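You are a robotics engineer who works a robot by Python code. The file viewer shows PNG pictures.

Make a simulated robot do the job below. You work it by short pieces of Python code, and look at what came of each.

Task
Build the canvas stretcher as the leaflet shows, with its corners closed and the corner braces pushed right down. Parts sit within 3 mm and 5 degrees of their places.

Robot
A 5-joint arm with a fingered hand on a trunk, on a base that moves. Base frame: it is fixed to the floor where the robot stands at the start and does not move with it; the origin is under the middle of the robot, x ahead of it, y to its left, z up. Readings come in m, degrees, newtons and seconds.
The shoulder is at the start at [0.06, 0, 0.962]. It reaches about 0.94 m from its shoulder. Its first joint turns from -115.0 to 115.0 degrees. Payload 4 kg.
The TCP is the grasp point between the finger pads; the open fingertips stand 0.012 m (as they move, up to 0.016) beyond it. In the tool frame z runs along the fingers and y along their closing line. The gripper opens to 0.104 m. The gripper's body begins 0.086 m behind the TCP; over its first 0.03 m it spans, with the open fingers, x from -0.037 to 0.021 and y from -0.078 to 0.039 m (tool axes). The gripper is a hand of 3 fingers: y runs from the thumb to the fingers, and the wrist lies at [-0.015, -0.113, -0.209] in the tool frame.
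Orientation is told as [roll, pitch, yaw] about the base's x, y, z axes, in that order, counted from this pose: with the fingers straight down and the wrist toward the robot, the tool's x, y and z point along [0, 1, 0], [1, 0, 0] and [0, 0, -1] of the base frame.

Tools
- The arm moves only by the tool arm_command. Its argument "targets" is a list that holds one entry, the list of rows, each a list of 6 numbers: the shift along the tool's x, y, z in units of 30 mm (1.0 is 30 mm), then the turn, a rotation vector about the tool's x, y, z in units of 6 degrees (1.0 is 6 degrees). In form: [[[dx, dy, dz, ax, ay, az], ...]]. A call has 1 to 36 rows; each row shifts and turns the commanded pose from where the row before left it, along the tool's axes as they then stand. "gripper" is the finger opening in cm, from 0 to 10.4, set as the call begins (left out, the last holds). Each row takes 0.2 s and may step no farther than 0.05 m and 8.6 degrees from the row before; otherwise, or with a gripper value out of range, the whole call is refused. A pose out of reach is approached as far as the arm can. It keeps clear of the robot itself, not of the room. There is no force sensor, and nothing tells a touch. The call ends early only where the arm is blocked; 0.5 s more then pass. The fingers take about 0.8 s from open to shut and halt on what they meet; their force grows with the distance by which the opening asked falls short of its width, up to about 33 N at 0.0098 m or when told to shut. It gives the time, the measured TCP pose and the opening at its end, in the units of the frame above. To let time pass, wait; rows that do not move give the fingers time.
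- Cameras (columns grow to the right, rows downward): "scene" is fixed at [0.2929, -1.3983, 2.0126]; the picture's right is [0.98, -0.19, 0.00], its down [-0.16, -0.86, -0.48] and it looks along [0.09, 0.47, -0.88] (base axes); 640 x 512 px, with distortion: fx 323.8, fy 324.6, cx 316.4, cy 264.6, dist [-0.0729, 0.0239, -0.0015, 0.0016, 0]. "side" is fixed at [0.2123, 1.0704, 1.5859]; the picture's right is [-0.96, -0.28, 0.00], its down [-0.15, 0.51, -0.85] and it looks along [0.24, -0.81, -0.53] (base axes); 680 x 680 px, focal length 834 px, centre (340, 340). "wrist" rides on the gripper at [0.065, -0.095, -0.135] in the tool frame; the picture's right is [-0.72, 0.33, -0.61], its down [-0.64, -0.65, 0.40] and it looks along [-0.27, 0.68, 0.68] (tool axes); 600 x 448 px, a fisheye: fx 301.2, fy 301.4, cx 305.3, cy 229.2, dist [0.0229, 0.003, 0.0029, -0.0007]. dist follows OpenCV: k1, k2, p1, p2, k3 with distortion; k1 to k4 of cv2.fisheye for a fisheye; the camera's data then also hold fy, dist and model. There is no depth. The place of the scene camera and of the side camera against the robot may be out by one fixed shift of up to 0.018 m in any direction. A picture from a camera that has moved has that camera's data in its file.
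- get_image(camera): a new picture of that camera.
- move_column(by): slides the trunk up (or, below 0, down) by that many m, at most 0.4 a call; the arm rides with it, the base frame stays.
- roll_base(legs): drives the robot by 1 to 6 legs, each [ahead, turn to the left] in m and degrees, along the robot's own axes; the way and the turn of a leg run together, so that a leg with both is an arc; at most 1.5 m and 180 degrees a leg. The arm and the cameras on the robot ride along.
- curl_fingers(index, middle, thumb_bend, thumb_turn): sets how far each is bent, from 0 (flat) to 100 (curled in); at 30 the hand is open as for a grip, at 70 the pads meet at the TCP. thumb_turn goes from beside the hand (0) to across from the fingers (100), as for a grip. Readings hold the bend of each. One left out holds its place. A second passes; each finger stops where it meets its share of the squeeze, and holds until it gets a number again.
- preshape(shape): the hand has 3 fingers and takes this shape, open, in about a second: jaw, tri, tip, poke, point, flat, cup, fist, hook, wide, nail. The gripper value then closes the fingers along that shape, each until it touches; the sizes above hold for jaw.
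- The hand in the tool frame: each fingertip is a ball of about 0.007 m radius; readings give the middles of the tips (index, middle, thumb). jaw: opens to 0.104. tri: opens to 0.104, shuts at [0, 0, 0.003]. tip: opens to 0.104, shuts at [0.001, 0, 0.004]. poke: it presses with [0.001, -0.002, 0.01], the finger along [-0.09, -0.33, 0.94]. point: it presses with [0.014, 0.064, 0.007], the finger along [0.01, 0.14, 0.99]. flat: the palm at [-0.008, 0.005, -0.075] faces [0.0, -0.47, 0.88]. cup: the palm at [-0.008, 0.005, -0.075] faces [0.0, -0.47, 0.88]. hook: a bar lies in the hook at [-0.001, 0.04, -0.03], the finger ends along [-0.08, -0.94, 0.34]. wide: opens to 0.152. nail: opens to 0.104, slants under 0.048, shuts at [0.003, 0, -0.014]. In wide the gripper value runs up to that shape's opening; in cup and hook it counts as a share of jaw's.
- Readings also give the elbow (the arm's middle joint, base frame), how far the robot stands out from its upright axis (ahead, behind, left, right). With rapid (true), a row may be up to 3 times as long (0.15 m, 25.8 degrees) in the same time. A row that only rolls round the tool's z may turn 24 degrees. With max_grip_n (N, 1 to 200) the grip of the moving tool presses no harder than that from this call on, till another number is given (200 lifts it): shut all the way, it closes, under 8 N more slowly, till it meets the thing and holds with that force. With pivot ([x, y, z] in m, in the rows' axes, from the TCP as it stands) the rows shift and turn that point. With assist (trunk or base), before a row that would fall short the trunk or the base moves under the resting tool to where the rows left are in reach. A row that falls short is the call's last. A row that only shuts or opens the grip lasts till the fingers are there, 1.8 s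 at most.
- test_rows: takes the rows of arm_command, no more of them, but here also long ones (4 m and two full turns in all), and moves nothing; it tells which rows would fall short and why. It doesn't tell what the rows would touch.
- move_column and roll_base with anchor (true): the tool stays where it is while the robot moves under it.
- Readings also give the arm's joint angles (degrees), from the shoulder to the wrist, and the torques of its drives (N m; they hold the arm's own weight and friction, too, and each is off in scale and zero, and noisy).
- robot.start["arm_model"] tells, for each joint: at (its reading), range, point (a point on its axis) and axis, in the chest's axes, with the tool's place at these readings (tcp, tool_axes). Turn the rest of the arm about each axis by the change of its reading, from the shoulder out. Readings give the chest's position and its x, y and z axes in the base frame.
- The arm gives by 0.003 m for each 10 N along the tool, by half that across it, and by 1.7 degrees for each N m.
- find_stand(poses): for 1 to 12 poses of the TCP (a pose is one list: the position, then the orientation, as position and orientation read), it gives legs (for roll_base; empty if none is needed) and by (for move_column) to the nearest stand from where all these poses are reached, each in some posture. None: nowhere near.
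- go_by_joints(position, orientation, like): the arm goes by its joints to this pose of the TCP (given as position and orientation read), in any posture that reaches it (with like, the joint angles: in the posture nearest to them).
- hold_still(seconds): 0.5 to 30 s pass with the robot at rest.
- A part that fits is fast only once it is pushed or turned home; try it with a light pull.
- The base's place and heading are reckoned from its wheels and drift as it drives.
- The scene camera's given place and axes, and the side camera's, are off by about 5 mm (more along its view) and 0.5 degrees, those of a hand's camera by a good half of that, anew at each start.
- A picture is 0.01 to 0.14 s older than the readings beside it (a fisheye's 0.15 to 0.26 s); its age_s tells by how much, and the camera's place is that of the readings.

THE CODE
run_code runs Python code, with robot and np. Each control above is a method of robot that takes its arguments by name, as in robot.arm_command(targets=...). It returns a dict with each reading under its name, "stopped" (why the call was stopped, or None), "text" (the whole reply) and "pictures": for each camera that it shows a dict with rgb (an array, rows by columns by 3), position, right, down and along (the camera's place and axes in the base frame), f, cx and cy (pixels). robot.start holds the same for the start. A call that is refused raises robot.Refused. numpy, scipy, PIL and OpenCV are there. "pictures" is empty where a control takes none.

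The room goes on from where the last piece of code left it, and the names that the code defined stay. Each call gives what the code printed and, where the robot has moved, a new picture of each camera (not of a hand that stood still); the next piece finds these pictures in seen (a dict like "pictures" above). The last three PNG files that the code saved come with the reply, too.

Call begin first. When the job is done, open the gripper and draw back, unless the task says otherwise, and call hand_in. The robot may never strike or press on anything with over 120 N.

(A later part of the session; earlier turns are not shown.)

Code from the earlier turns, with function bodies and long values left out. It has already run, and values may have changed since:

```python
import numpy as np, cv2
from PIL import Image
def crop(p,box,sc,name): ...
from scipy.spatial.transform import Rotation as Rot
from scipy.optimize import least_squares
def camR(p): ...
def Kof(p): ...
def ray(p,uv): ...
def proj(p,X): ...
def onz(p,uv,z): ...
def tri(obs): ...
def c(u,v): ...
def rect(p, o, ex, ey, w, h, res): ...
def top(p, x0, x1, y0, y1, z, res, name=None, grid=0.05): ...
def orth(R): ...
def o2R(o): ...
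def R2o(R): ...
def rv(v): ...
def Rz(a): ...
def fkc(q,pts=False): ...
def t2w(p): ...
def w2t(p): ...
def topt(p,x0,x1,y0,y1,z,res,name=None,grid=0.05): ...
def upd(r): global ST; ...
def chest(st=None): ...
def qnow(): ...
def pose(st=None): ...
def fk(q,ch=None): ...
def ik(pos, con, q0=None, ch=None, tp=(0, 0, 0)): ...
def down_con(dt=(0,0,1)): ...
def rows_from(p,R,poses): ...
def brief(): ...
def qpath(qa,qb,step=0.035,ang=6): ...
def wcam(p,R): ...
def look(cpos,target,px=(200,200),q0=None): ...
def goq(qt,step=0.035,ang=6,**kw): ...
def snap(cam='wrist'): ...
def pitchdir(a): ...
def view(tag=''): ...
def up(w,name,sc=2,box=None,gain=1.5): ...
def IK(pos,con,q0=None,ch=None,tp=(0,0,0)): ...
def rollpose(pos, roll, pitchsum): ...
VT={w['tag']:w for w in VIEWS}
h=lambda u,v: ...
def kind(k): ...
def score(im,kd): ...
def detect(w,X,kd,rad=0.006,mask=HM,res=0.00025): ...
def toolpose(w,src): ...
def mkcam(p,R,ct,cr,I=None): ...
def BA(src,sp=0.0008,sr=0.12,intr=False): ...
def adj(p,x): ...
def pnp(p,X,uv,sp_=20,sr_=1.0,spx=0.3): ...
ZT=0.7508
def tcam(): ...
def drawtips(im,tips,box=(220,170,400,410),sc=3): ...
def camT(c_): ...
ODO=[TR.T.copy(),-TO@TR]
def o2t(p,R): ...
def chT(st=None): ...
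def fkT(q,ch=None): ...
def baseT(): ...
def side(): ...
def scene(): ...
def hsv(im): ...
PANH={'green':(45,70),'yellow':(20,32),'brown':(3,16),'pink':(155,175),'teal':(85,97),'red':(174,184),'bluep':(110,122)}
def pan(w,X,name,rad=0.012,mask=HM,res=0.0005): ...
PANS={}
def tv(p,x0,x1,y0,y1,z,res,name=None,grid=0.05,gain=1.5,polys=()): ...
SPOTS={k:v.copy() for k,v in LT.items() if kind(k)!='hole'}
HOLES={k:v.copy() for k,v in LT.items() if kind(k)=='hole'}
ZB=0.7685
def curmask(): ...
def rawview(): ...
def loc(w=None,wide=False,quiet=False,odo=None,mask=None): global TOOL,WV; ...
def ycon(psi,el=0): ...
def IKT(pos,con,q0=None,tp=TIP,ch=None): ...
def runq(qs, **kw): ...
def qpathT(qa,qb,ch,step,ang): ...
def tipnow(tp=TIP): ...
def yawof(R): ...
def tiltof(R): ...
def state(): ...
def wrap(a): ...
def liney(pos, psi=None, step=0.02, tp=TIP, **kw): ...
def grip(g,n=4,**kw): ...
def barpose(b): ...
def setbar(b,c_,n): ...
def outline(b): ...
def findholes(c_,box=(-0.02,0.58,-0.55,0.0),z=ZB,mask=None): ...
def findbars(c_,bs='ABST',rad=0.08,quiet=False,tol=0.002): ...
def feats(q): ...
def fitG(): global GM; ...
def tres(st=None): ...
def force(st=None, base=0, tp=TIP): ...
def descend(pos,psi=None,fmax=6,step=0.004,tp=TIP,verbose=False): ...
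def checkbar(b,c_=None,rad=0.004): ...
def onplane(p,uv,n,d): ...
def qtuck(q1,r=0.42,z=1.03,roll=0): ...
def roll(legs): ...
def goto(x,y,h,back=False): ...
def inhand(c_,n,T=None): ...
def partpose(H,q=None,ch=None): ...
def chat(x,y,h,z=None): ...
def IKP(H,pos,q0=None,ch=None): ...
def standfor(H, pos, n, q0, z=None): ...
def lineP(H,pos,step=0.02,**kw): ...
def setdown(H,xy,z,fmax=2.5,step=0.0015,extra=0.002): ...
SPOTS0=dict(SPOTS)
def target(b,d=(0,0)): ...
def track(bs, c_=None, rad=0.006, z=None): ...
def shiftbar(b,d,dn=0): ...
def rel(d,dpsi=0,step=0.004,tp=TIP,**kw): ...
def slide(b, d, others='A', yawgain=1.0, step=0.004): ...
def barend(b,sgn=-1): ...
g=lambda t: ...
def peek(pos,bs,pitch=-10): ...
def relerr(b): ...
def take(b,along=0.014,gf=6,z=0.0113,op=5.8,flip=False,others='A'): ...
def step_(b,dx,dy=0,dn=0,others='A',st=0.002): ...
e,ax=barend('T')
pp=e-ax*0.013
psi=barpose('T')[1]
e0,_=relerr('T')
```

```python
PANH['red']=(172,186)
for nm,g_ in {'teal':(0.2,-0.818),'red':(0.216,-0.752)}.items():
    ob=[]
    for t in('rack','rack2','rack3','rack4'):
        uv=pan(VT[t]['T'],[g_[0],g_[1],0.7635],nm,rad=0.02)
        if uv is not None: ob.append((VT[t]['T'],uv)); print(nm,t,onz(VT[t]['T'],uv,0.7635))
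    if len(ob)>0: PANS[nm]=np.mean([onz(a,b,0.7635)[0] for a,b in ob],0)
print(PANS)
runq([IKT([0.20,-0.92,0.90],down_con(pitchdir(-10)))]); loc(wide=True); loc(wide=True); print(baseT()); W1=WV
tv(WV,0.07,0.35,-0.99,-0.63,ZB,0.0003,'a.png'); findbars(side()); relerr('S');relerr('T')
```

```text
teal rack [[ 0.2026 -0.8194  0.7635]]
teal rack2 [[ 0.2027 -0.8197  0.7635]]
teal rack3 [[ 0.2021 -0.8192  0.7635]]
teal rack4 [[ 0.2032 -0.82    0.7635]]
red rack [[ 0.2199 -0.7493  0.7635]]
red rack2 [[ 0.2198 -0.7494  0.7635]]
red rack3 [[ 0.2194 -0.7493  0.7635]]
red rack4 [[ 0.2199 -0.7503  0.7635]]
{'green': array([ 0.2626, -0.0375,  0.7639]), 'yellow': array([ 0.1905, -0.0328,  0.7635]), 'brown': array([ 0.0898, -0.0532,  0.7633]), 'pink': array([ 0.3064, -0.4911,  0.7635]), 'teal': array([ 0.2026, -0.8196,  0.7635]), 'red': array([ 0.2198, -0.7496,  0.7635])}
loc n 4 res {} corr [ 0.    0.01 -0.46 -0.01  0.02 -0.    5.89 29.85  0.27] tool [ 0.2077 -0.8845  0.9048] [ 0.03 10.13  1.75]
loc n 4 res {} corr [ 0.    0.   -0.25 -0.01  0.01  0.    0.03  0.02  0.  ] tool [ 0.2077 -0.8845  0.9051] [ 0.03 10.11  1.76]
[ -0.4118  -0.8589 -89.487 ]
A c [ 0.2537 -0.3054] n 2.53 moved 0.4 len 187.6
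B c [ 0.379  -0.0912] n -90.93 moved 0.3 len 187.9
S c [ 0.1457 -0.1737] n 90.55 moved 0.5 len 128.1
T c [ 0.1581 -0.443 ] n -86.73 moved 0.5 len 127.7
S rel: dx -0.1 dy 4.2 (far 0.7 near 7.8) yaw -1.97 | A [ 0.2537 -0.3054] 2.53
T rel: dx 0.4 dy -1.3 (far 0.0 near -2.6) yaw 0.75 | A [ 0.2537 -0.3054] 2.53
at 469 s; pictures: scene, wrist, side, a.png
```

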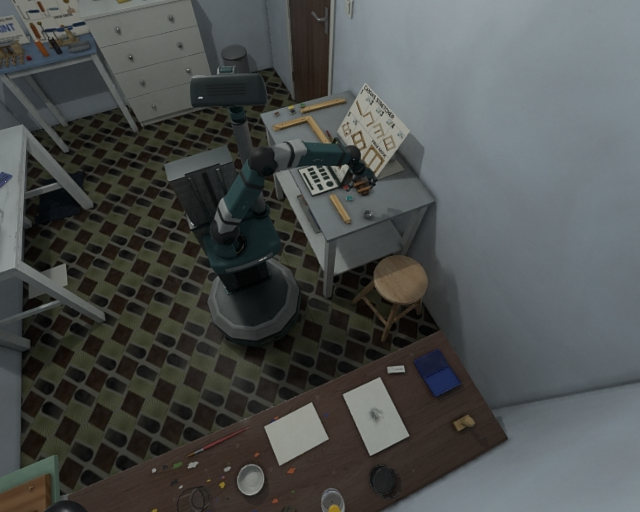

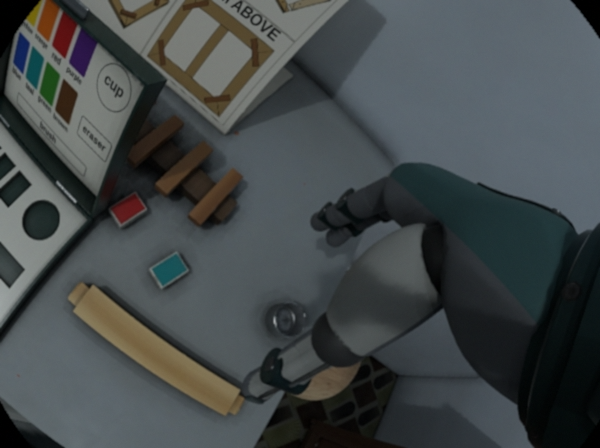

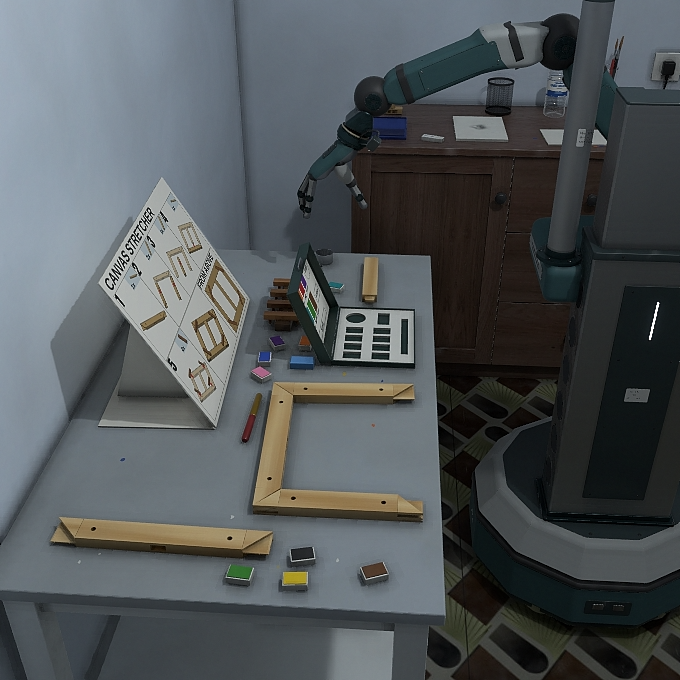

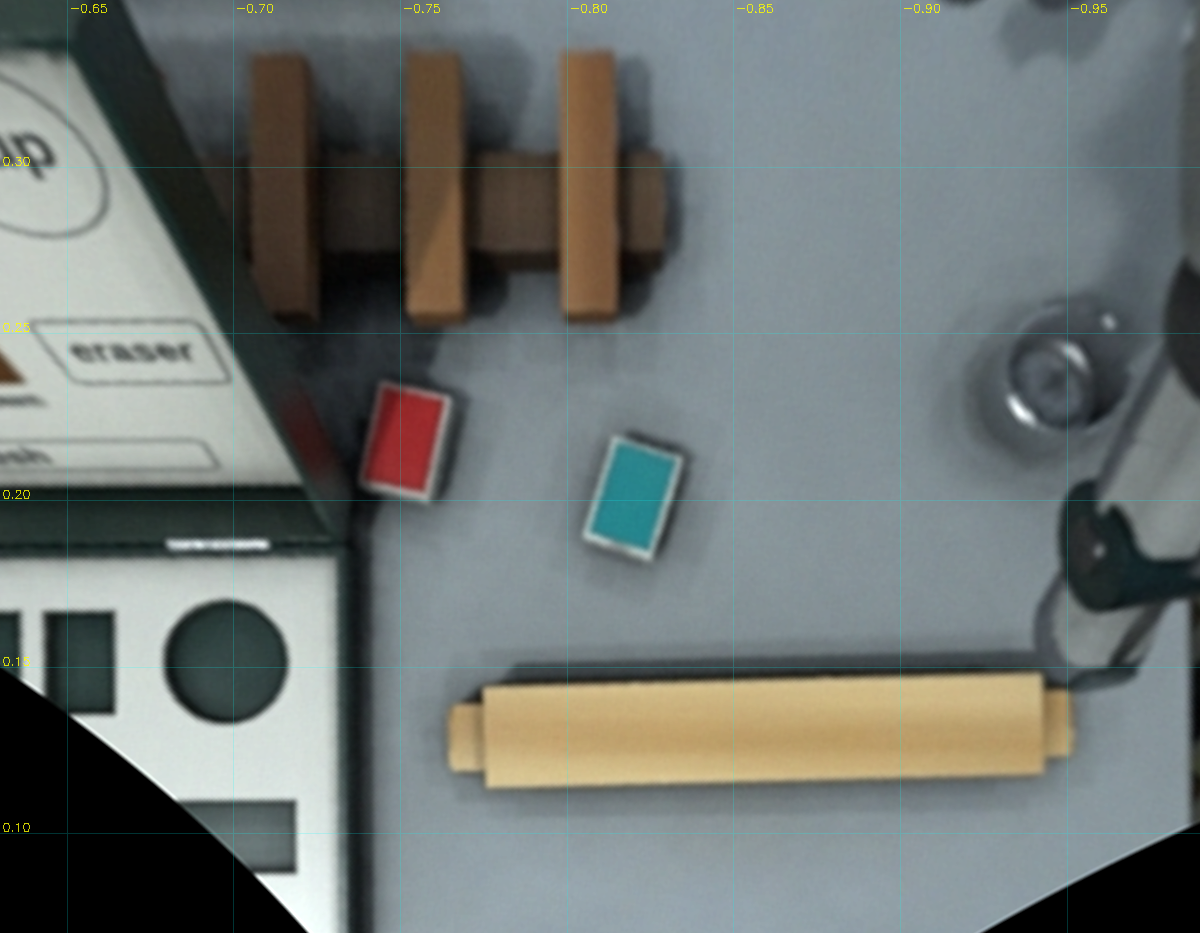

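```python
from scipy.ndimage import map_coordinates
def edgefit(c_,segs,p0,R0,dof=(0,1,5),rng=(5,2.5,1.5),mask=None,n=None,prior=(20,20,20,10,10,10),dbg=None,thr=2.0):
    # segs: list of (a,b) 3D in part frame. dof among x y z rx ry rz (part axes). returns p,R,rms,npts
    im=cv2.GaussianBlur(c_['rgb'].astype(np.float32),(0,0),0.6); H,Wd=im.shape[:2]; dof=list(dof)
    PT_=[];TG=[]
    for a,b in segs:
        a=np.array(a,float);b=np.array(b,float); L=np.linalg.norm(b-a); m=max(3,int(L/0.002))
        for t in np.linspace(0.002/L,1-0.002/L,m): PT_.append(a+(b-a)*t); TG.append((b-a)/L)
    PT_=np.array(PT_);TG=np.array(TG); x=np.zeros(len(dof))
    def ps(x):
        y=np.zeros(6); y[dof]=x; return p0+R0@y[:3]*1e-3,R0@rv(np.radians(y[3:]))
    for rg in rng:
        p,R=ps(x); uv=proj(c_,PT_@R.T+p); t=proj(c_,(PT_+TG*0.001)@R.T+p)-uv; t/=np.linalg.norm(t,axis=1)[:,None]; nr=np.c_[-t[:,1],t[:,0]]
        sgs=np.arange(-rg-1,rg+1.01,0.25); Q=uv[:,None]+nr[:,None]*sgs[None,:,None]
        prof=sum(np.stack([map_coordinates(im[...,k],[Q[...,1]+o*t[:,1:2],Q[...,0]+o*t[:,0:1]],order=1) for k in range(3)],-1) for o in(-1,0,1))/3
        g=np.linalg.norm(prof[:,4:]-prof[:,:-4],axis=2); ss=sgs[2:-2]; gw=g*np.exp(-0.5*(ss/(rg*1.2))**2)
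        i=gw.argmax(1); ar=np.arange(len(i))
        for _ in range(3):
            i=np.clip(i,1,len(ss)-2); i=i+np.argmax([g[ar,i-1],g[ar,i],g[ar,i+1]],0)-1
        ok=(i>0)&(i<len(ss)-1); i=np.clip(i,1,len(ss)-2); a_,b_,c2=g[ar,i-1],g[ar,i],g[ar,i+1]
        off=ss[i]+0.25*0.5*(a_-c2)/np.minimum(a_-2*b_+c2,-1e-6); ok&=(b_>thr)&(b_>=a_)&(b_>=c2)
        ok&=(uv[:,0]>4)&(uv[:,0]<Wd-5)&(uv[:,1]>4)&(uv[:,1]<H-5)
        if c_.get('model')=='fisheye': ok&=np.hypot(uv[:,0]-305,uv[:,1]-229)<325
        if mask is not None: ok&=mask[np.clip(uv[:,1].astype(int),0,H-1),np.clip(uv[:,0].astype(int),0,Wd-1)]==0
        tg=uv+nr*off[:,None]
        def f(x):
            p,R=ps(x); return np.r_[((proj(c_,PT_[ok]@R.T+p)-tg[ok])*nr[ok]).sum(1)/0.4,x/np.array(prior)[dof]]
        r=least_squares(f,x,loss='cauchy'); x=r.x
    e=r.fun[:-len(dof)]*0.4; p,R=ps(x)
    if dbg:
        uv=proj(c_,PT_@R.T+p); lo=np.maximum(uv.min(0)-25,0).astype(int); hi=np.minimum(uv.max(0)+25,[Wd,H]).astype(int); sc=min(8,1100/(hi-lo).max())
        o=cv2.resize(np.clip(c_['rgb'][lo[1]:hi[1],lo[0]:hi[0]]*1.6,0,255).astype(np.uint8),None,fx=sc,fy=sc,interpolation=cv2.INTER_CUBIC)
        for u in (uv-lo+0.5)*sc: cv2.circle(o,(int(u[0]),int(u[1])),1,(255,0,0),-1)
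        for u in (tg[ok]-lo+0.5)*sc: cv2.circle(o,(int(u[0]),int(u[1])),1,(0,255,0),-1)
        Image.fromarray(o).save(dbg)
    return p,R,float(np.median(np.abs(e))),int((np.abs(e)<0.7).sum())
def rectsegs(w,l,z=0):
    c4=[(w/2,l/2,z),(w/2,-l/2,z),(-w/2,-l/2,z),(-w/2,l/2,z)]; return [(c4[i],c4[(i+1)%4]) for i in range(4)]
CSEG=rectsegs(0.030,0.1675)
def angR(R): return np.degrees(np.arctan2(R[1,0],R[0,0]))
def fitC(c_=None,dbg=None,mask='auto',rng=(5,2.5,1.5)):
    global CP
    c_=c_ or WV; p,R,e,n=edgefit(c_,CSEG,CP[0],Rz(CP[1]),mask=(curmask() if c_.get('model')=='fisheye' else None) if isinstance(mask,str) else mask,dbg=dbg,rng=rng); d=np.linalg.norm(p-CP[0]); CP=(p,angR(R)); print('C',p[:2].round(4),'n %.2f moved %.1f res %.2f pts %d'%(CP[1],d*1e3,e,n)); return d,e,n
CP=(np.array([0.1332,-0.859,ZB]),1.45); fitC(dbg='a.png')
cC,nC=CP; grip(5.6); liney([cC[0],cC[1],ZT+0.07],nC); liney([cC[0],cC[1],ZT+0.035],nC); loc(); state(); fitC(dbg='b.png')
```

```text
C [ 0.131  -0.8589] n 1.41 moved 2.2 res 0.15 pts 193
loc n 3 res {} corr [-0.18  0.22 -0.05 -0.01 -0.04 -0.04 -0.18  0.22  0.  ] tool [ 0.1294 -0.8589  0.7899] [ 2.34 -0.08  1.35]
t 474.2 tip [ 0.13   -0.859   0.7868] yaw 1.41 tilt 2.35 el 0.02 q [-94.   25.5 115.8   1.6   3.9] w 0.0565 tq [ -0.95 -22.05  -6.35  -0.77  -0.09]
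C [ 0.1306 -0.8591] n 1.37 moved 0.4 res 0.05 pts 98
at 474 s; pictures: scene, wrist, side, a.png, b.png
```

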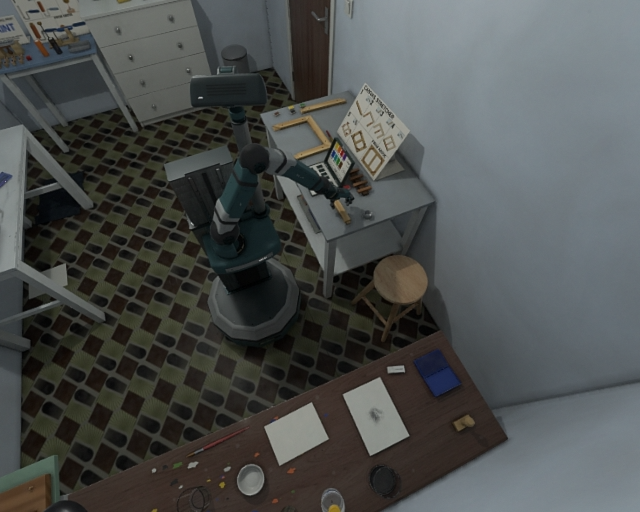

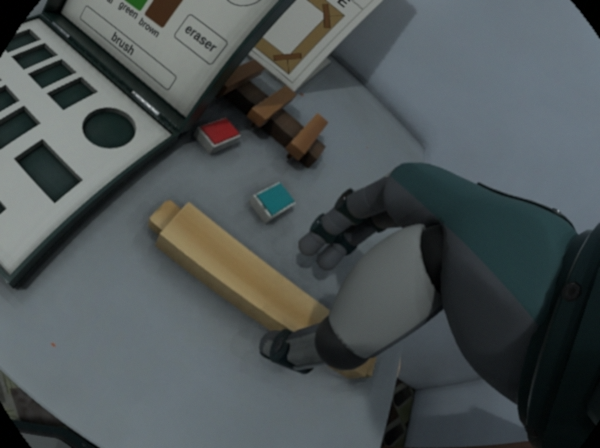

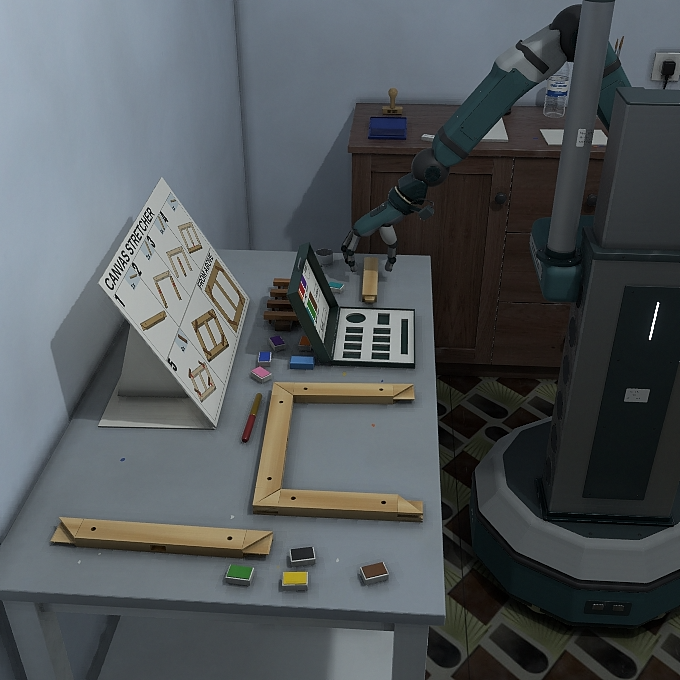

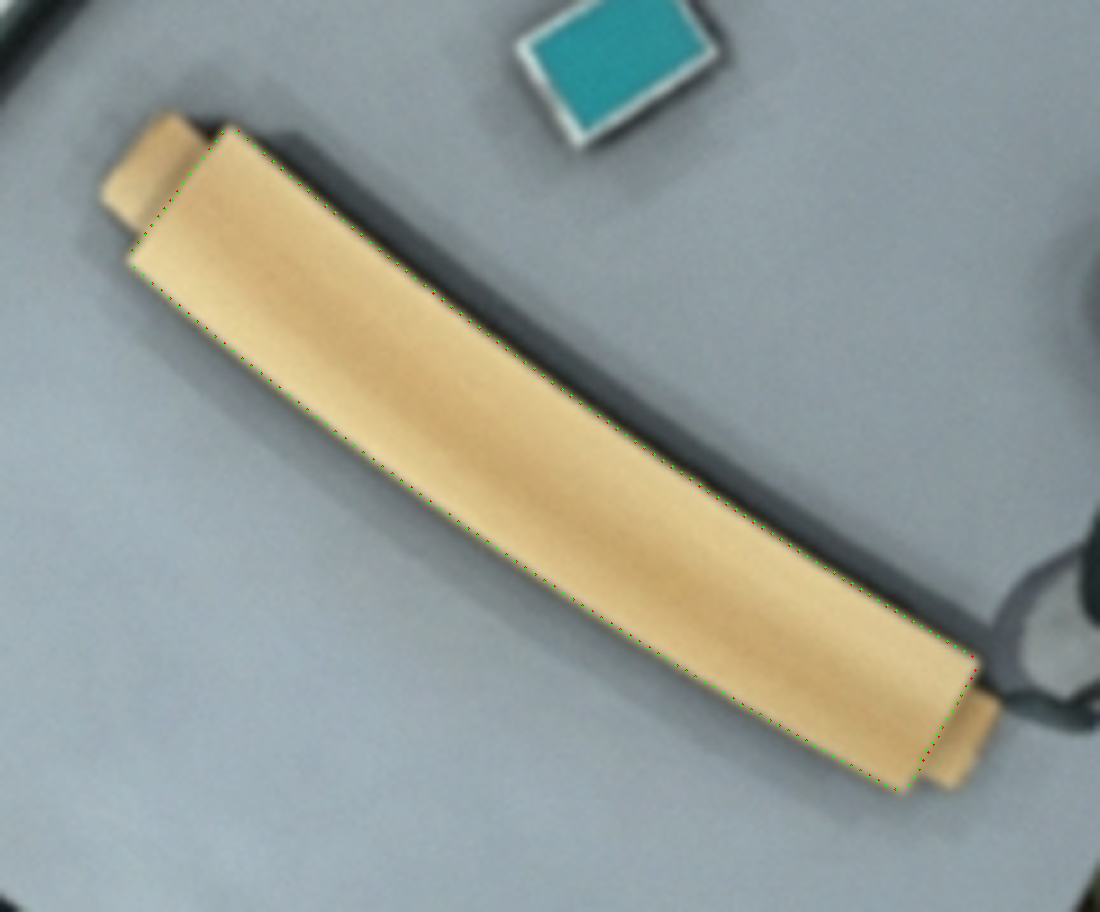

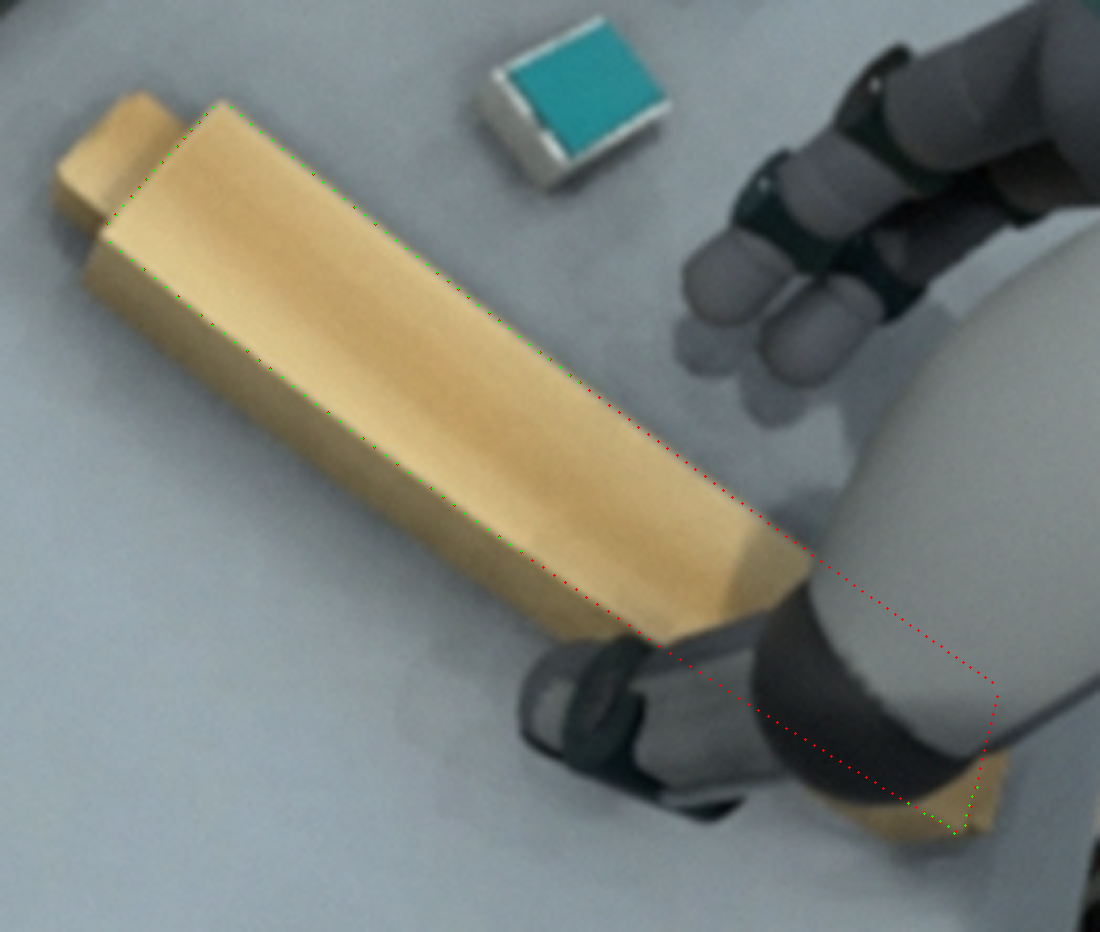

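```python
cC,nC=CP
assert descend([cC[0],cC[1],ZT+0.0108],nC); loc(); d,e,n=fitC(); assert d<0.002 and n>50
grip(0,6,max_grip_n=15); loc(); state(); fitC(rng=(8,3,1.5),dbg='a.png'); HC=inhand(*CP); print(HC)
lineP(HC,CP[0]+[0,0,0.012],step=0.004); lineP(HC,CP[0]+[-0.02,0,0.10]); lineP(HC,[0.03,-0.88,0.99]); state()
ct,nt=target('C',(-0.018,0)); print(ct,nt)
for hd in(0,-30,-45,-90):
    def f(x):
        p,R=fk(x[:5],chat(x[5],0.39,hd)); return np.r_[(p+R@HC[0]-ct)*10,Rot.from_matrix(R@HC[1]@Rz(nt-90).T).as_rotvec()]
    r=least_squares(f,np.r_[80+hd,60,50,30,12,0],x_scale=[50]*5+[1]); print(hd,r.x.round(3),np.abs(r.fun).max().round(4))
```

```text
loc n 2 res {} corr [ 0.24  0.35  0.25 -0.01 -0.    0.02  0.24  0.35  0.01] tool [ 0.1314 -0.8583  0.7642] [ 2.49 -0.32  1.33]
C [ 0.131  -0.8591] n 1.56 moved 0.4 res 0.09 pts 90
loc n 2 res {} corr [ 0.08  0.45  0.17 -0.02  0.    0.03  0.08  0.45  0.02] tool [ 0.1312 -0.8577  0.7647] [ 2.51 -0.36  1.33]
t 481.4 tip [ 0.1313 -0.8588  0.7623] yaw 1.25 tilt 2.50 el 0.41 q [-94.   28.7 116.1  -2.3   4.1] w 0.023 tq [ -1.28 -21.96  -6.34  -0.73  -0.05]
C [ 0.1284 -0.859 ] n 2.53 moved 2.6 res 0.17 pts 99
(array([-0.0011, -0.0028, -0.0039]), array([[ 0.0206,  0.9988,  0.0439],
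       [ 0.9998, -0.0209,  0.0062],
       [ 0.0071,  0.0437, -0.999 ]]))
t 486.2 tip [ 0.0317 -0.8799  0.9815] yaw -0.45 tilt 2.50 el 0.42 q [-92.3  -7.9 122.   28.4   4.1] w 0.0234 tq [ -0.92 -11.68  -7.88  -0.76  -0.06]
[ 0.1338 -0.3106  0.7685] 2.5254219405437652
0 [85.37  49.833 76.507 16.236  4.136  0.   ] 0.0
-30 [55.366 45.249 85.284 12.041  4.14   0.011] 0.0
-45 [40.365 43.476 88.665 10.432  4.142  0.021] 0.0
-90 [-4.637 41.058 93.254  8.257  4.144  0.065] 0.0
at 486 s; pictures: scene, wrist, side, a.png
```

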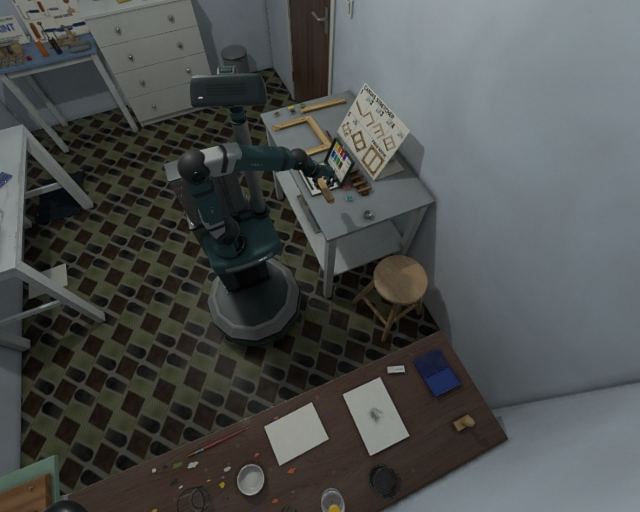

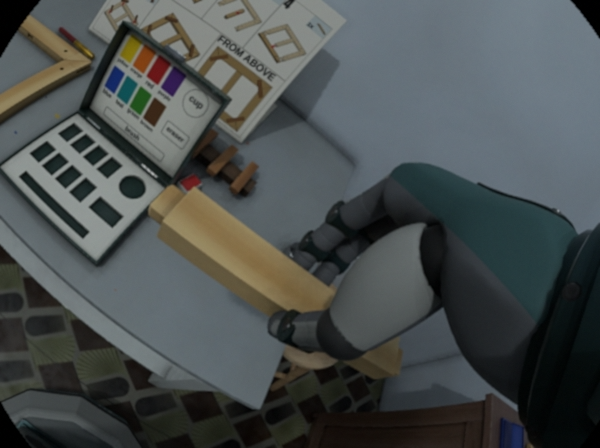

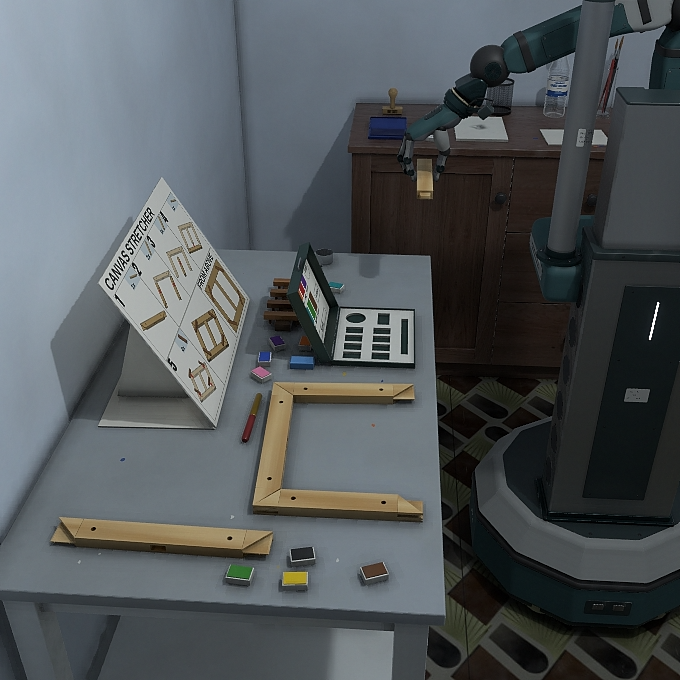

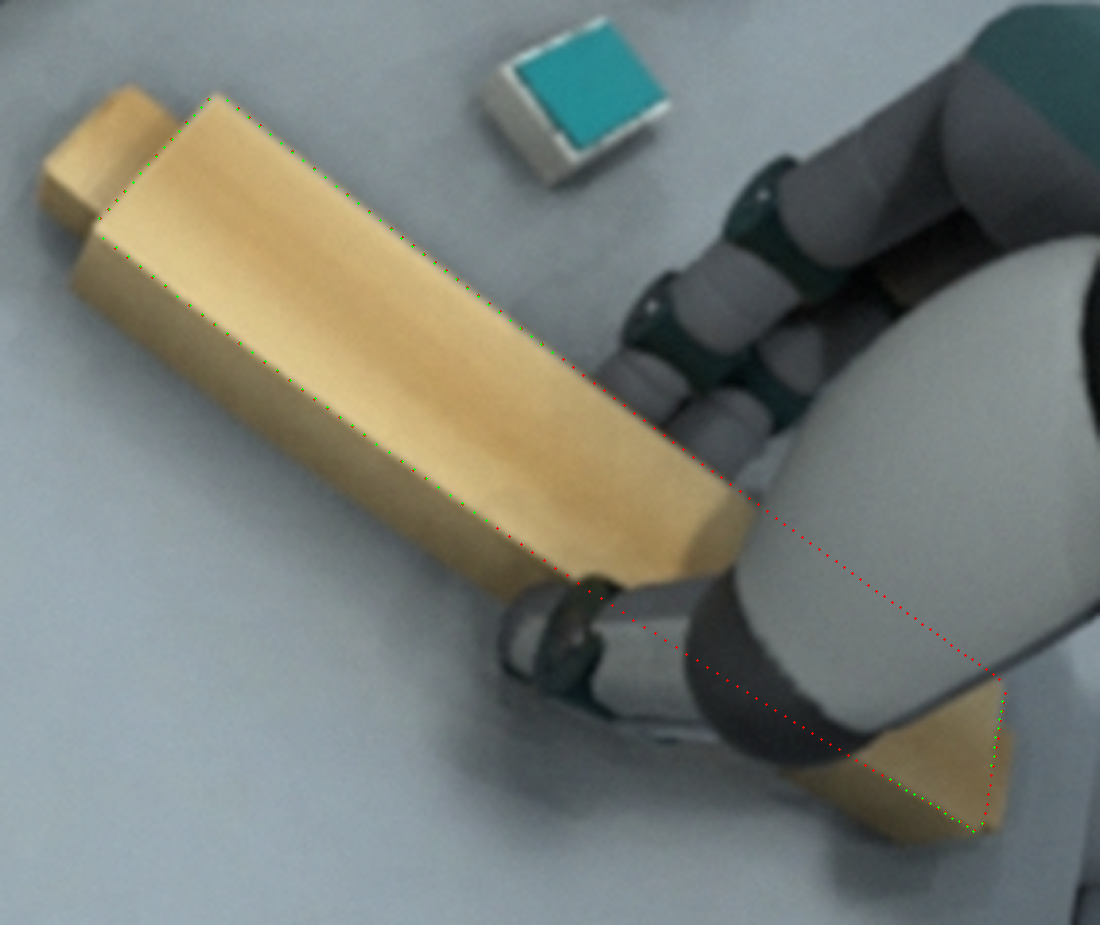

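```python
goto(-0.42,0.37,0,back=True)
q=qnow(); q[0]=75; runq([q],step=0.045,ang=8)
b=baseT(); goto(-0.01,0.39,0)
runq([IKP(HC,[0.09,-0.17,0.92])]); loc(wide=True); loc(wide=True); print(baseT()); print(track('AST'))
ct,nt=target('C',(-0.018,0)); print(standfor(HC,ct,nt-90,qnow()))
```

```text
base [-0.4203  0.3663  1.613 ] None
base [ 0.0036  0.3945 -0.687 ] None
loc n 7 res {} corr [ -0.    -0.01   0.7   -0.02   0.01   0.   -12.73 -33.11   0.48] tool [ 0.0834 -0.2027  0.9195] [  2.42  -0.48 -91.87]
loc n 7 res {} corr [-0.   -0.    0.38 -0.01  0.01  0.   -0.24 -0.36  0.01] tool [ 0.0834 -0.2029  0.9192] [  2.41  -0.46 -91.85]
[-0.0093  0.361  -0.1962]
{'A': ['A1', 'A2'], 'S': ['S1', 'S2'], 'T': ['T1', 'T2']}
(np.float64(0.01194826111721639), array([85.1739, 45.2277, 85.0544, 12.2928,  4.1356]), np.float64(2.15767959055313e-09))
at 509 s; pictures: scene, wrist, side
```

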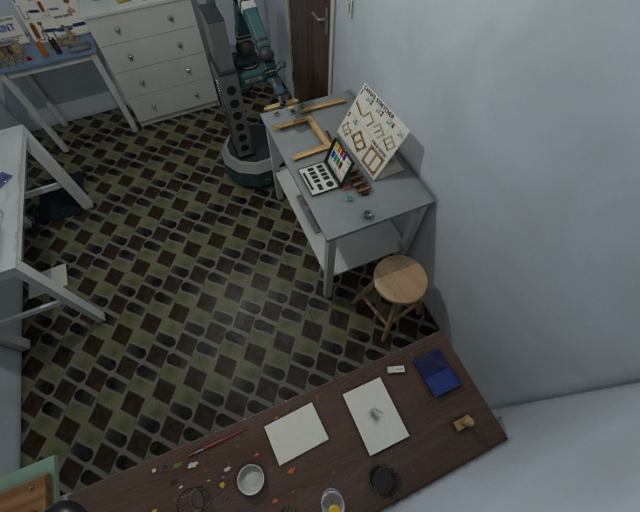

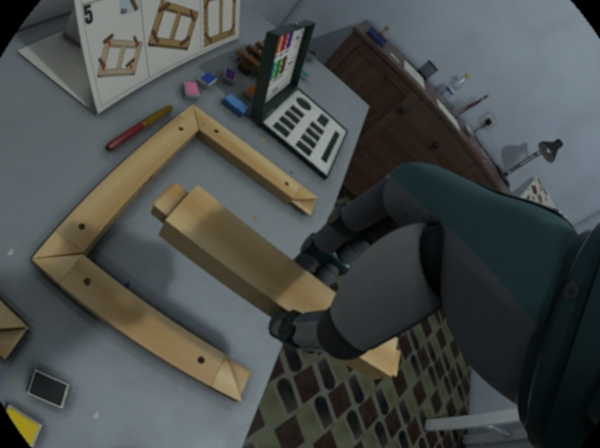

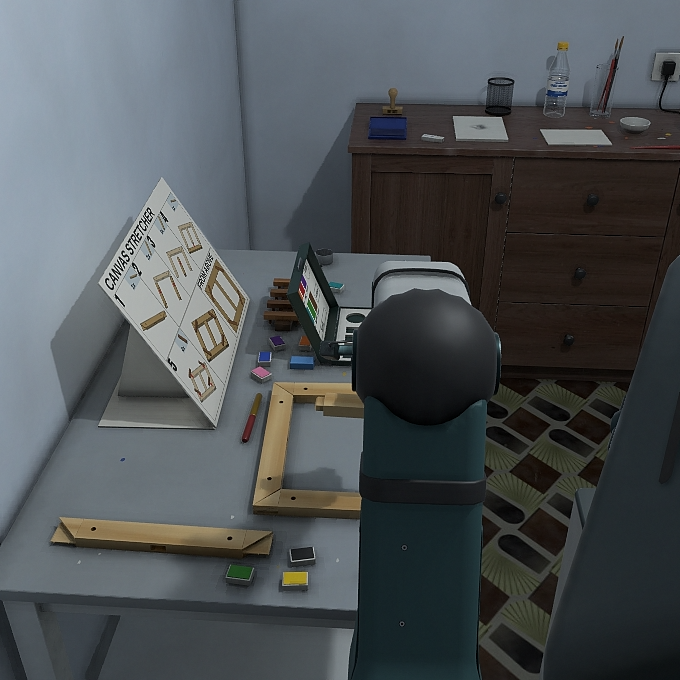

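```python
def roll(legs):
    b0=baseT(); r=upd(robot.roll_base(legs=[[float(a),float(b)] for a,b in legs])); b1=baseT(); ODO[1][:2]-=0.024*(b1[:2]-b0[:2]); print('base',baseT().round(4),r['stopped']); 
    if r['stopped']: raise Exception('base stopped')
ct,nt=target('C',(-0.020,0))
lineP(HC,ct+[0,0,0.05]); loc(); setdown(HC,ct[:2],ZB); c2,n2,_=partpose(HC); CP=(np.array([c2[0],c2[1],ZB]),n2)
grip(5.0); loc(); fitC(); grip(0,6,max_grip_n=5); loc(); fitC(rng=(8,3,1.5),dbg='a.png'); print(track('AST'))
def relC():
    cA,nA=barpose('A'); ct,nt=target('C'); e=Rz(nA).T@(CP[0]-ct); y=wrap(CP[1]-nt+90); k=np.sin(np.radians(y))
    print('C rel: dx %.1f dy %.1f (far %.1f near %.1f) yaw %.2f'%(e[0]*1e3,e[1]*1e3,e[1]*1e3+95*k,e[1]*1e3-95*k,y),'| A',cA[:2].round(4),round(nA,2)); return e[:2],y
relC(); up(WV,'b.png',5,(40,60,260,280),1.6)
```

```text
loc n 4 res {'teal': 2.3} corr [-0.04 -0.27 -0.05 -0.02  0.02  0.02 -0.04 -0.27 -0.  ] tool [ 0.1322 -0.3162  0.8131] [  2.29  -0.5  -87.91]
[ 0.1326 -0.3113  0.7727] [-0.3 -0.7 -0.7]
[ 0.1313 -0.3111  0.7712] [-0.6  0.7  1.3]
[ 0.1314 -0.3111  0.7682] [0.1 0.7 1. ]
[ 0.1311 -0.3102  0.7678] [-1.2 -0.   0.3]
loc n 2 res {} corr [ 0.07  0.51  0.03 -0.    0.01  0.03  0.07  0.51  0.01] tool [ 0.1334 -0.3124  0.7649] [  2.29  -0.31 -87.72]
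C [ 0.1325 -0.3092] n -85.98 moved 1.7 res 0.08 pts 98
loc n 2 res {} corr [ 0.05  0.49  0.   -0.    0.01  0.02  0.05  0.49  0.01] tool [ 0.1334 -0.3125  0.7649] [  2.3   -0.31 -87.73]
C [ 0.1323 -0.3124] n -86.58 moved 3.2 res 0.24 pts 96
{'A': ['A2'], 'S': [], 'T': ['T2']}
C rel: dx -19.6 dy -2.0 (far -0.5 near -3.5) yaw 0.90 | A [ 0.2537 -0.305 ] 2.53
at 520 s; pictures: scene, wrist, side, a.png, b.png
```

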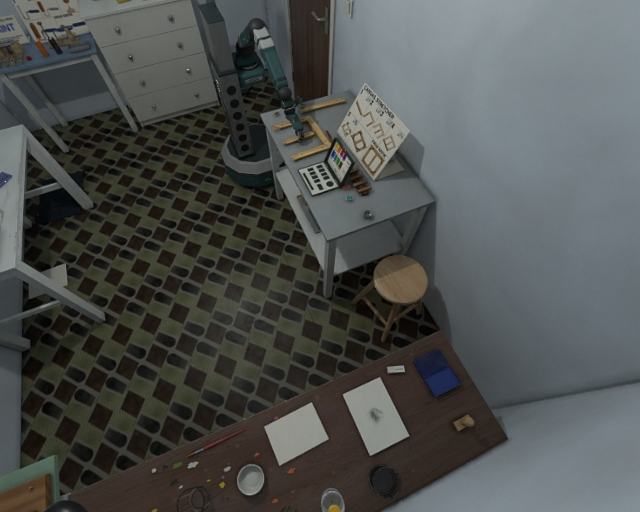

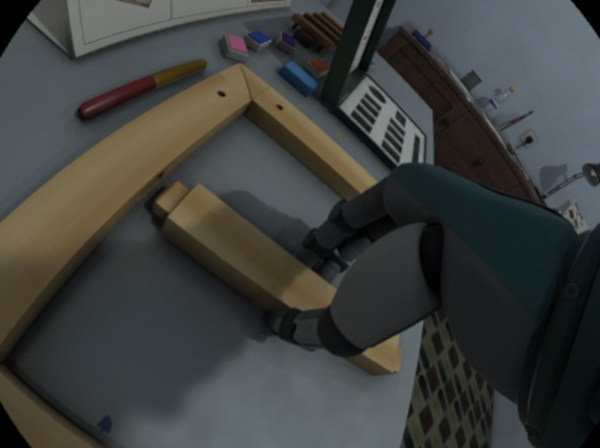

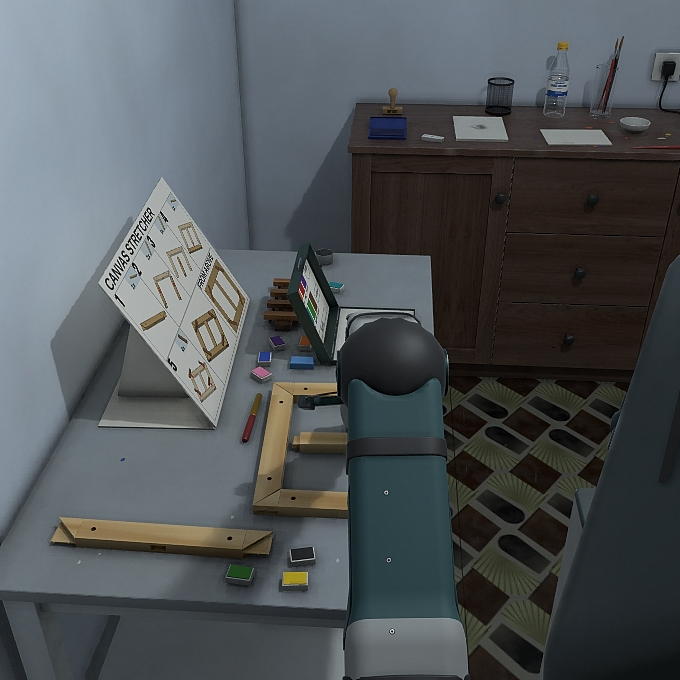

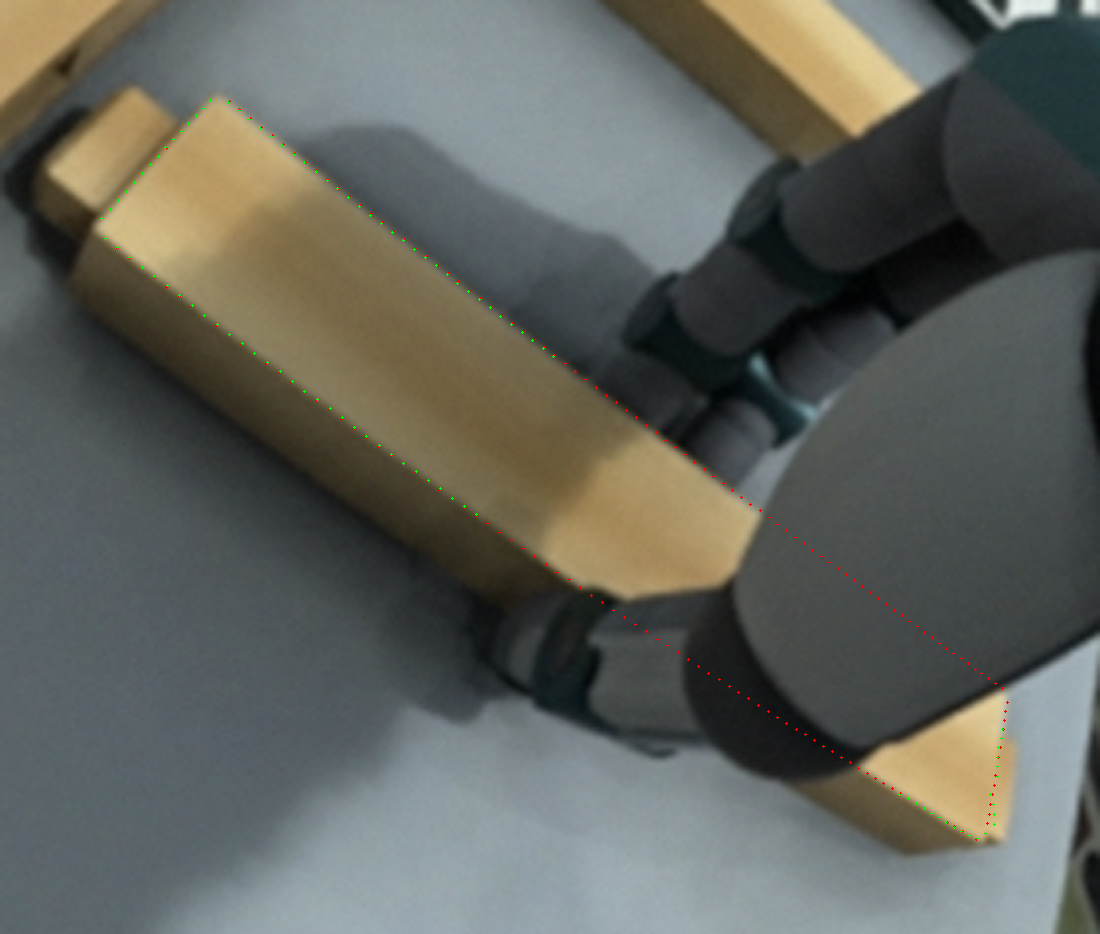

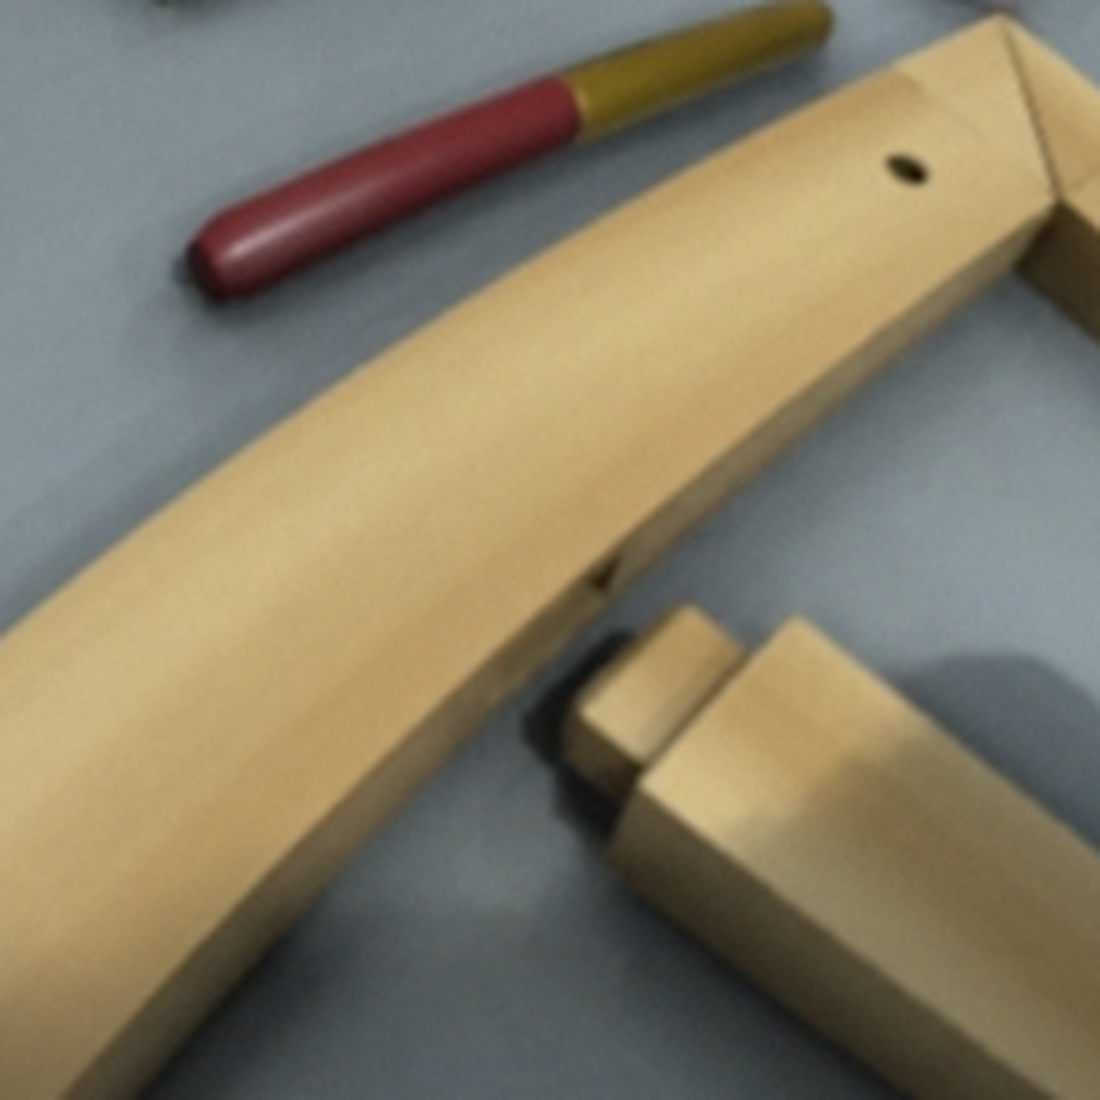

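```python
def stepC(dx,dy=0,dn=0,st=0.002):
    global CP
    nA=barpose('A')[1]; d=Rz(nA)@np.array([dx,dy,0]); rel(d,dn,st); CP=(CP[0]+d,CP[1]+dn); f=force(); loc(quiet=True); fitC(); print(track('A'),'F',f.round(1),'z %.4f'%tipnow()[2]); return relC()
e,y=stepC(0.003,0.0012,-0.5)
for dx in(0.003,0.003,0.003,0.003,0.003):
    a0=HOLES['A2'].copy(); far=e[1]+0.095*np.sin(np.radians(y)); e,y=stepC(dx,-0.6*far,0)
    if np.linalg.norm(HOLES['A2']-a0)>0.001: print('A moved',HOLES['A2']-a0); break
up(WV,'b.png',7,(100,120,240,260),1.6)
```

```text
C [ 0.1345 -0.3115] n -86.70 moved 0.9 res 0.20 pts 96
{'A': ['A2']} F [-0.5 -0.   0. ] z 0.7607
C rel: dx -17.4 dy -1.0 (far 0.3 near -2.3) yaw 0.77 | A [ 0.2537 -0.3052] 2.53
C [ 0.1383 -0.3114] n -86.70 moved 0.8 res 0.13 pts 95
{'A': ['A2']} F [-0.6 -0.3  2.3] z 0.7604
C rel: dx -13.6 dy -0.9 (far 0.4 near -2.2) yaw 0.77 | A [ 0.2537 -0.3054] 2.53
C [ 0.1409 -0.3104] n -86.76 moved 1.1 res 0.13 pts 95
{'A': ['A2']} F [-0.3 -0.6  0.9] z 0.7599
C rel: dx -10.8 dy -0.2 (far 1.0 near -1.4) yaw 0.72 | A [ 0.2536 -0.3052] 2.53
C [ 0.144  -0.3109] n -86.81 moved 0.0 res 0.10 pts 102
{'A': ['A2']} F [-0.9  0.4  0.6] z 0.7608
C rel: dx -7.8 dy -1.1 (far -0.0 near -2.2) yaw 0.66 | A [ 0.2536 -0.3049] 2.53
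C [ 0.1474 -0.3116] n -86.73 moved 1.0 res 0.08 pts 100
{'A': ['A1', 'A2']} F [ 0.4 -0.   0. ] z 0.7614
C rel: dx -4.7 dy -1.3 (far -0.2 near -2.5) yaw 0.69 | A [ 0.2539 -0.3055] 2.58
C [ 0.1504 -0.3114] n -86.75 moved 0.0 res 0.10 pts 99
{'A': ['A1', 'A2']} F [-0.4 -0.6 -0.6] z 0.7603
C rel: dx -1.7 dy -1.2 (far -0.1 near -2.3) yaw 0.66 | A [ 0.2539 -0.3055] 2.59
at 528 s; pictures: scene, wrist, side, b.png
```

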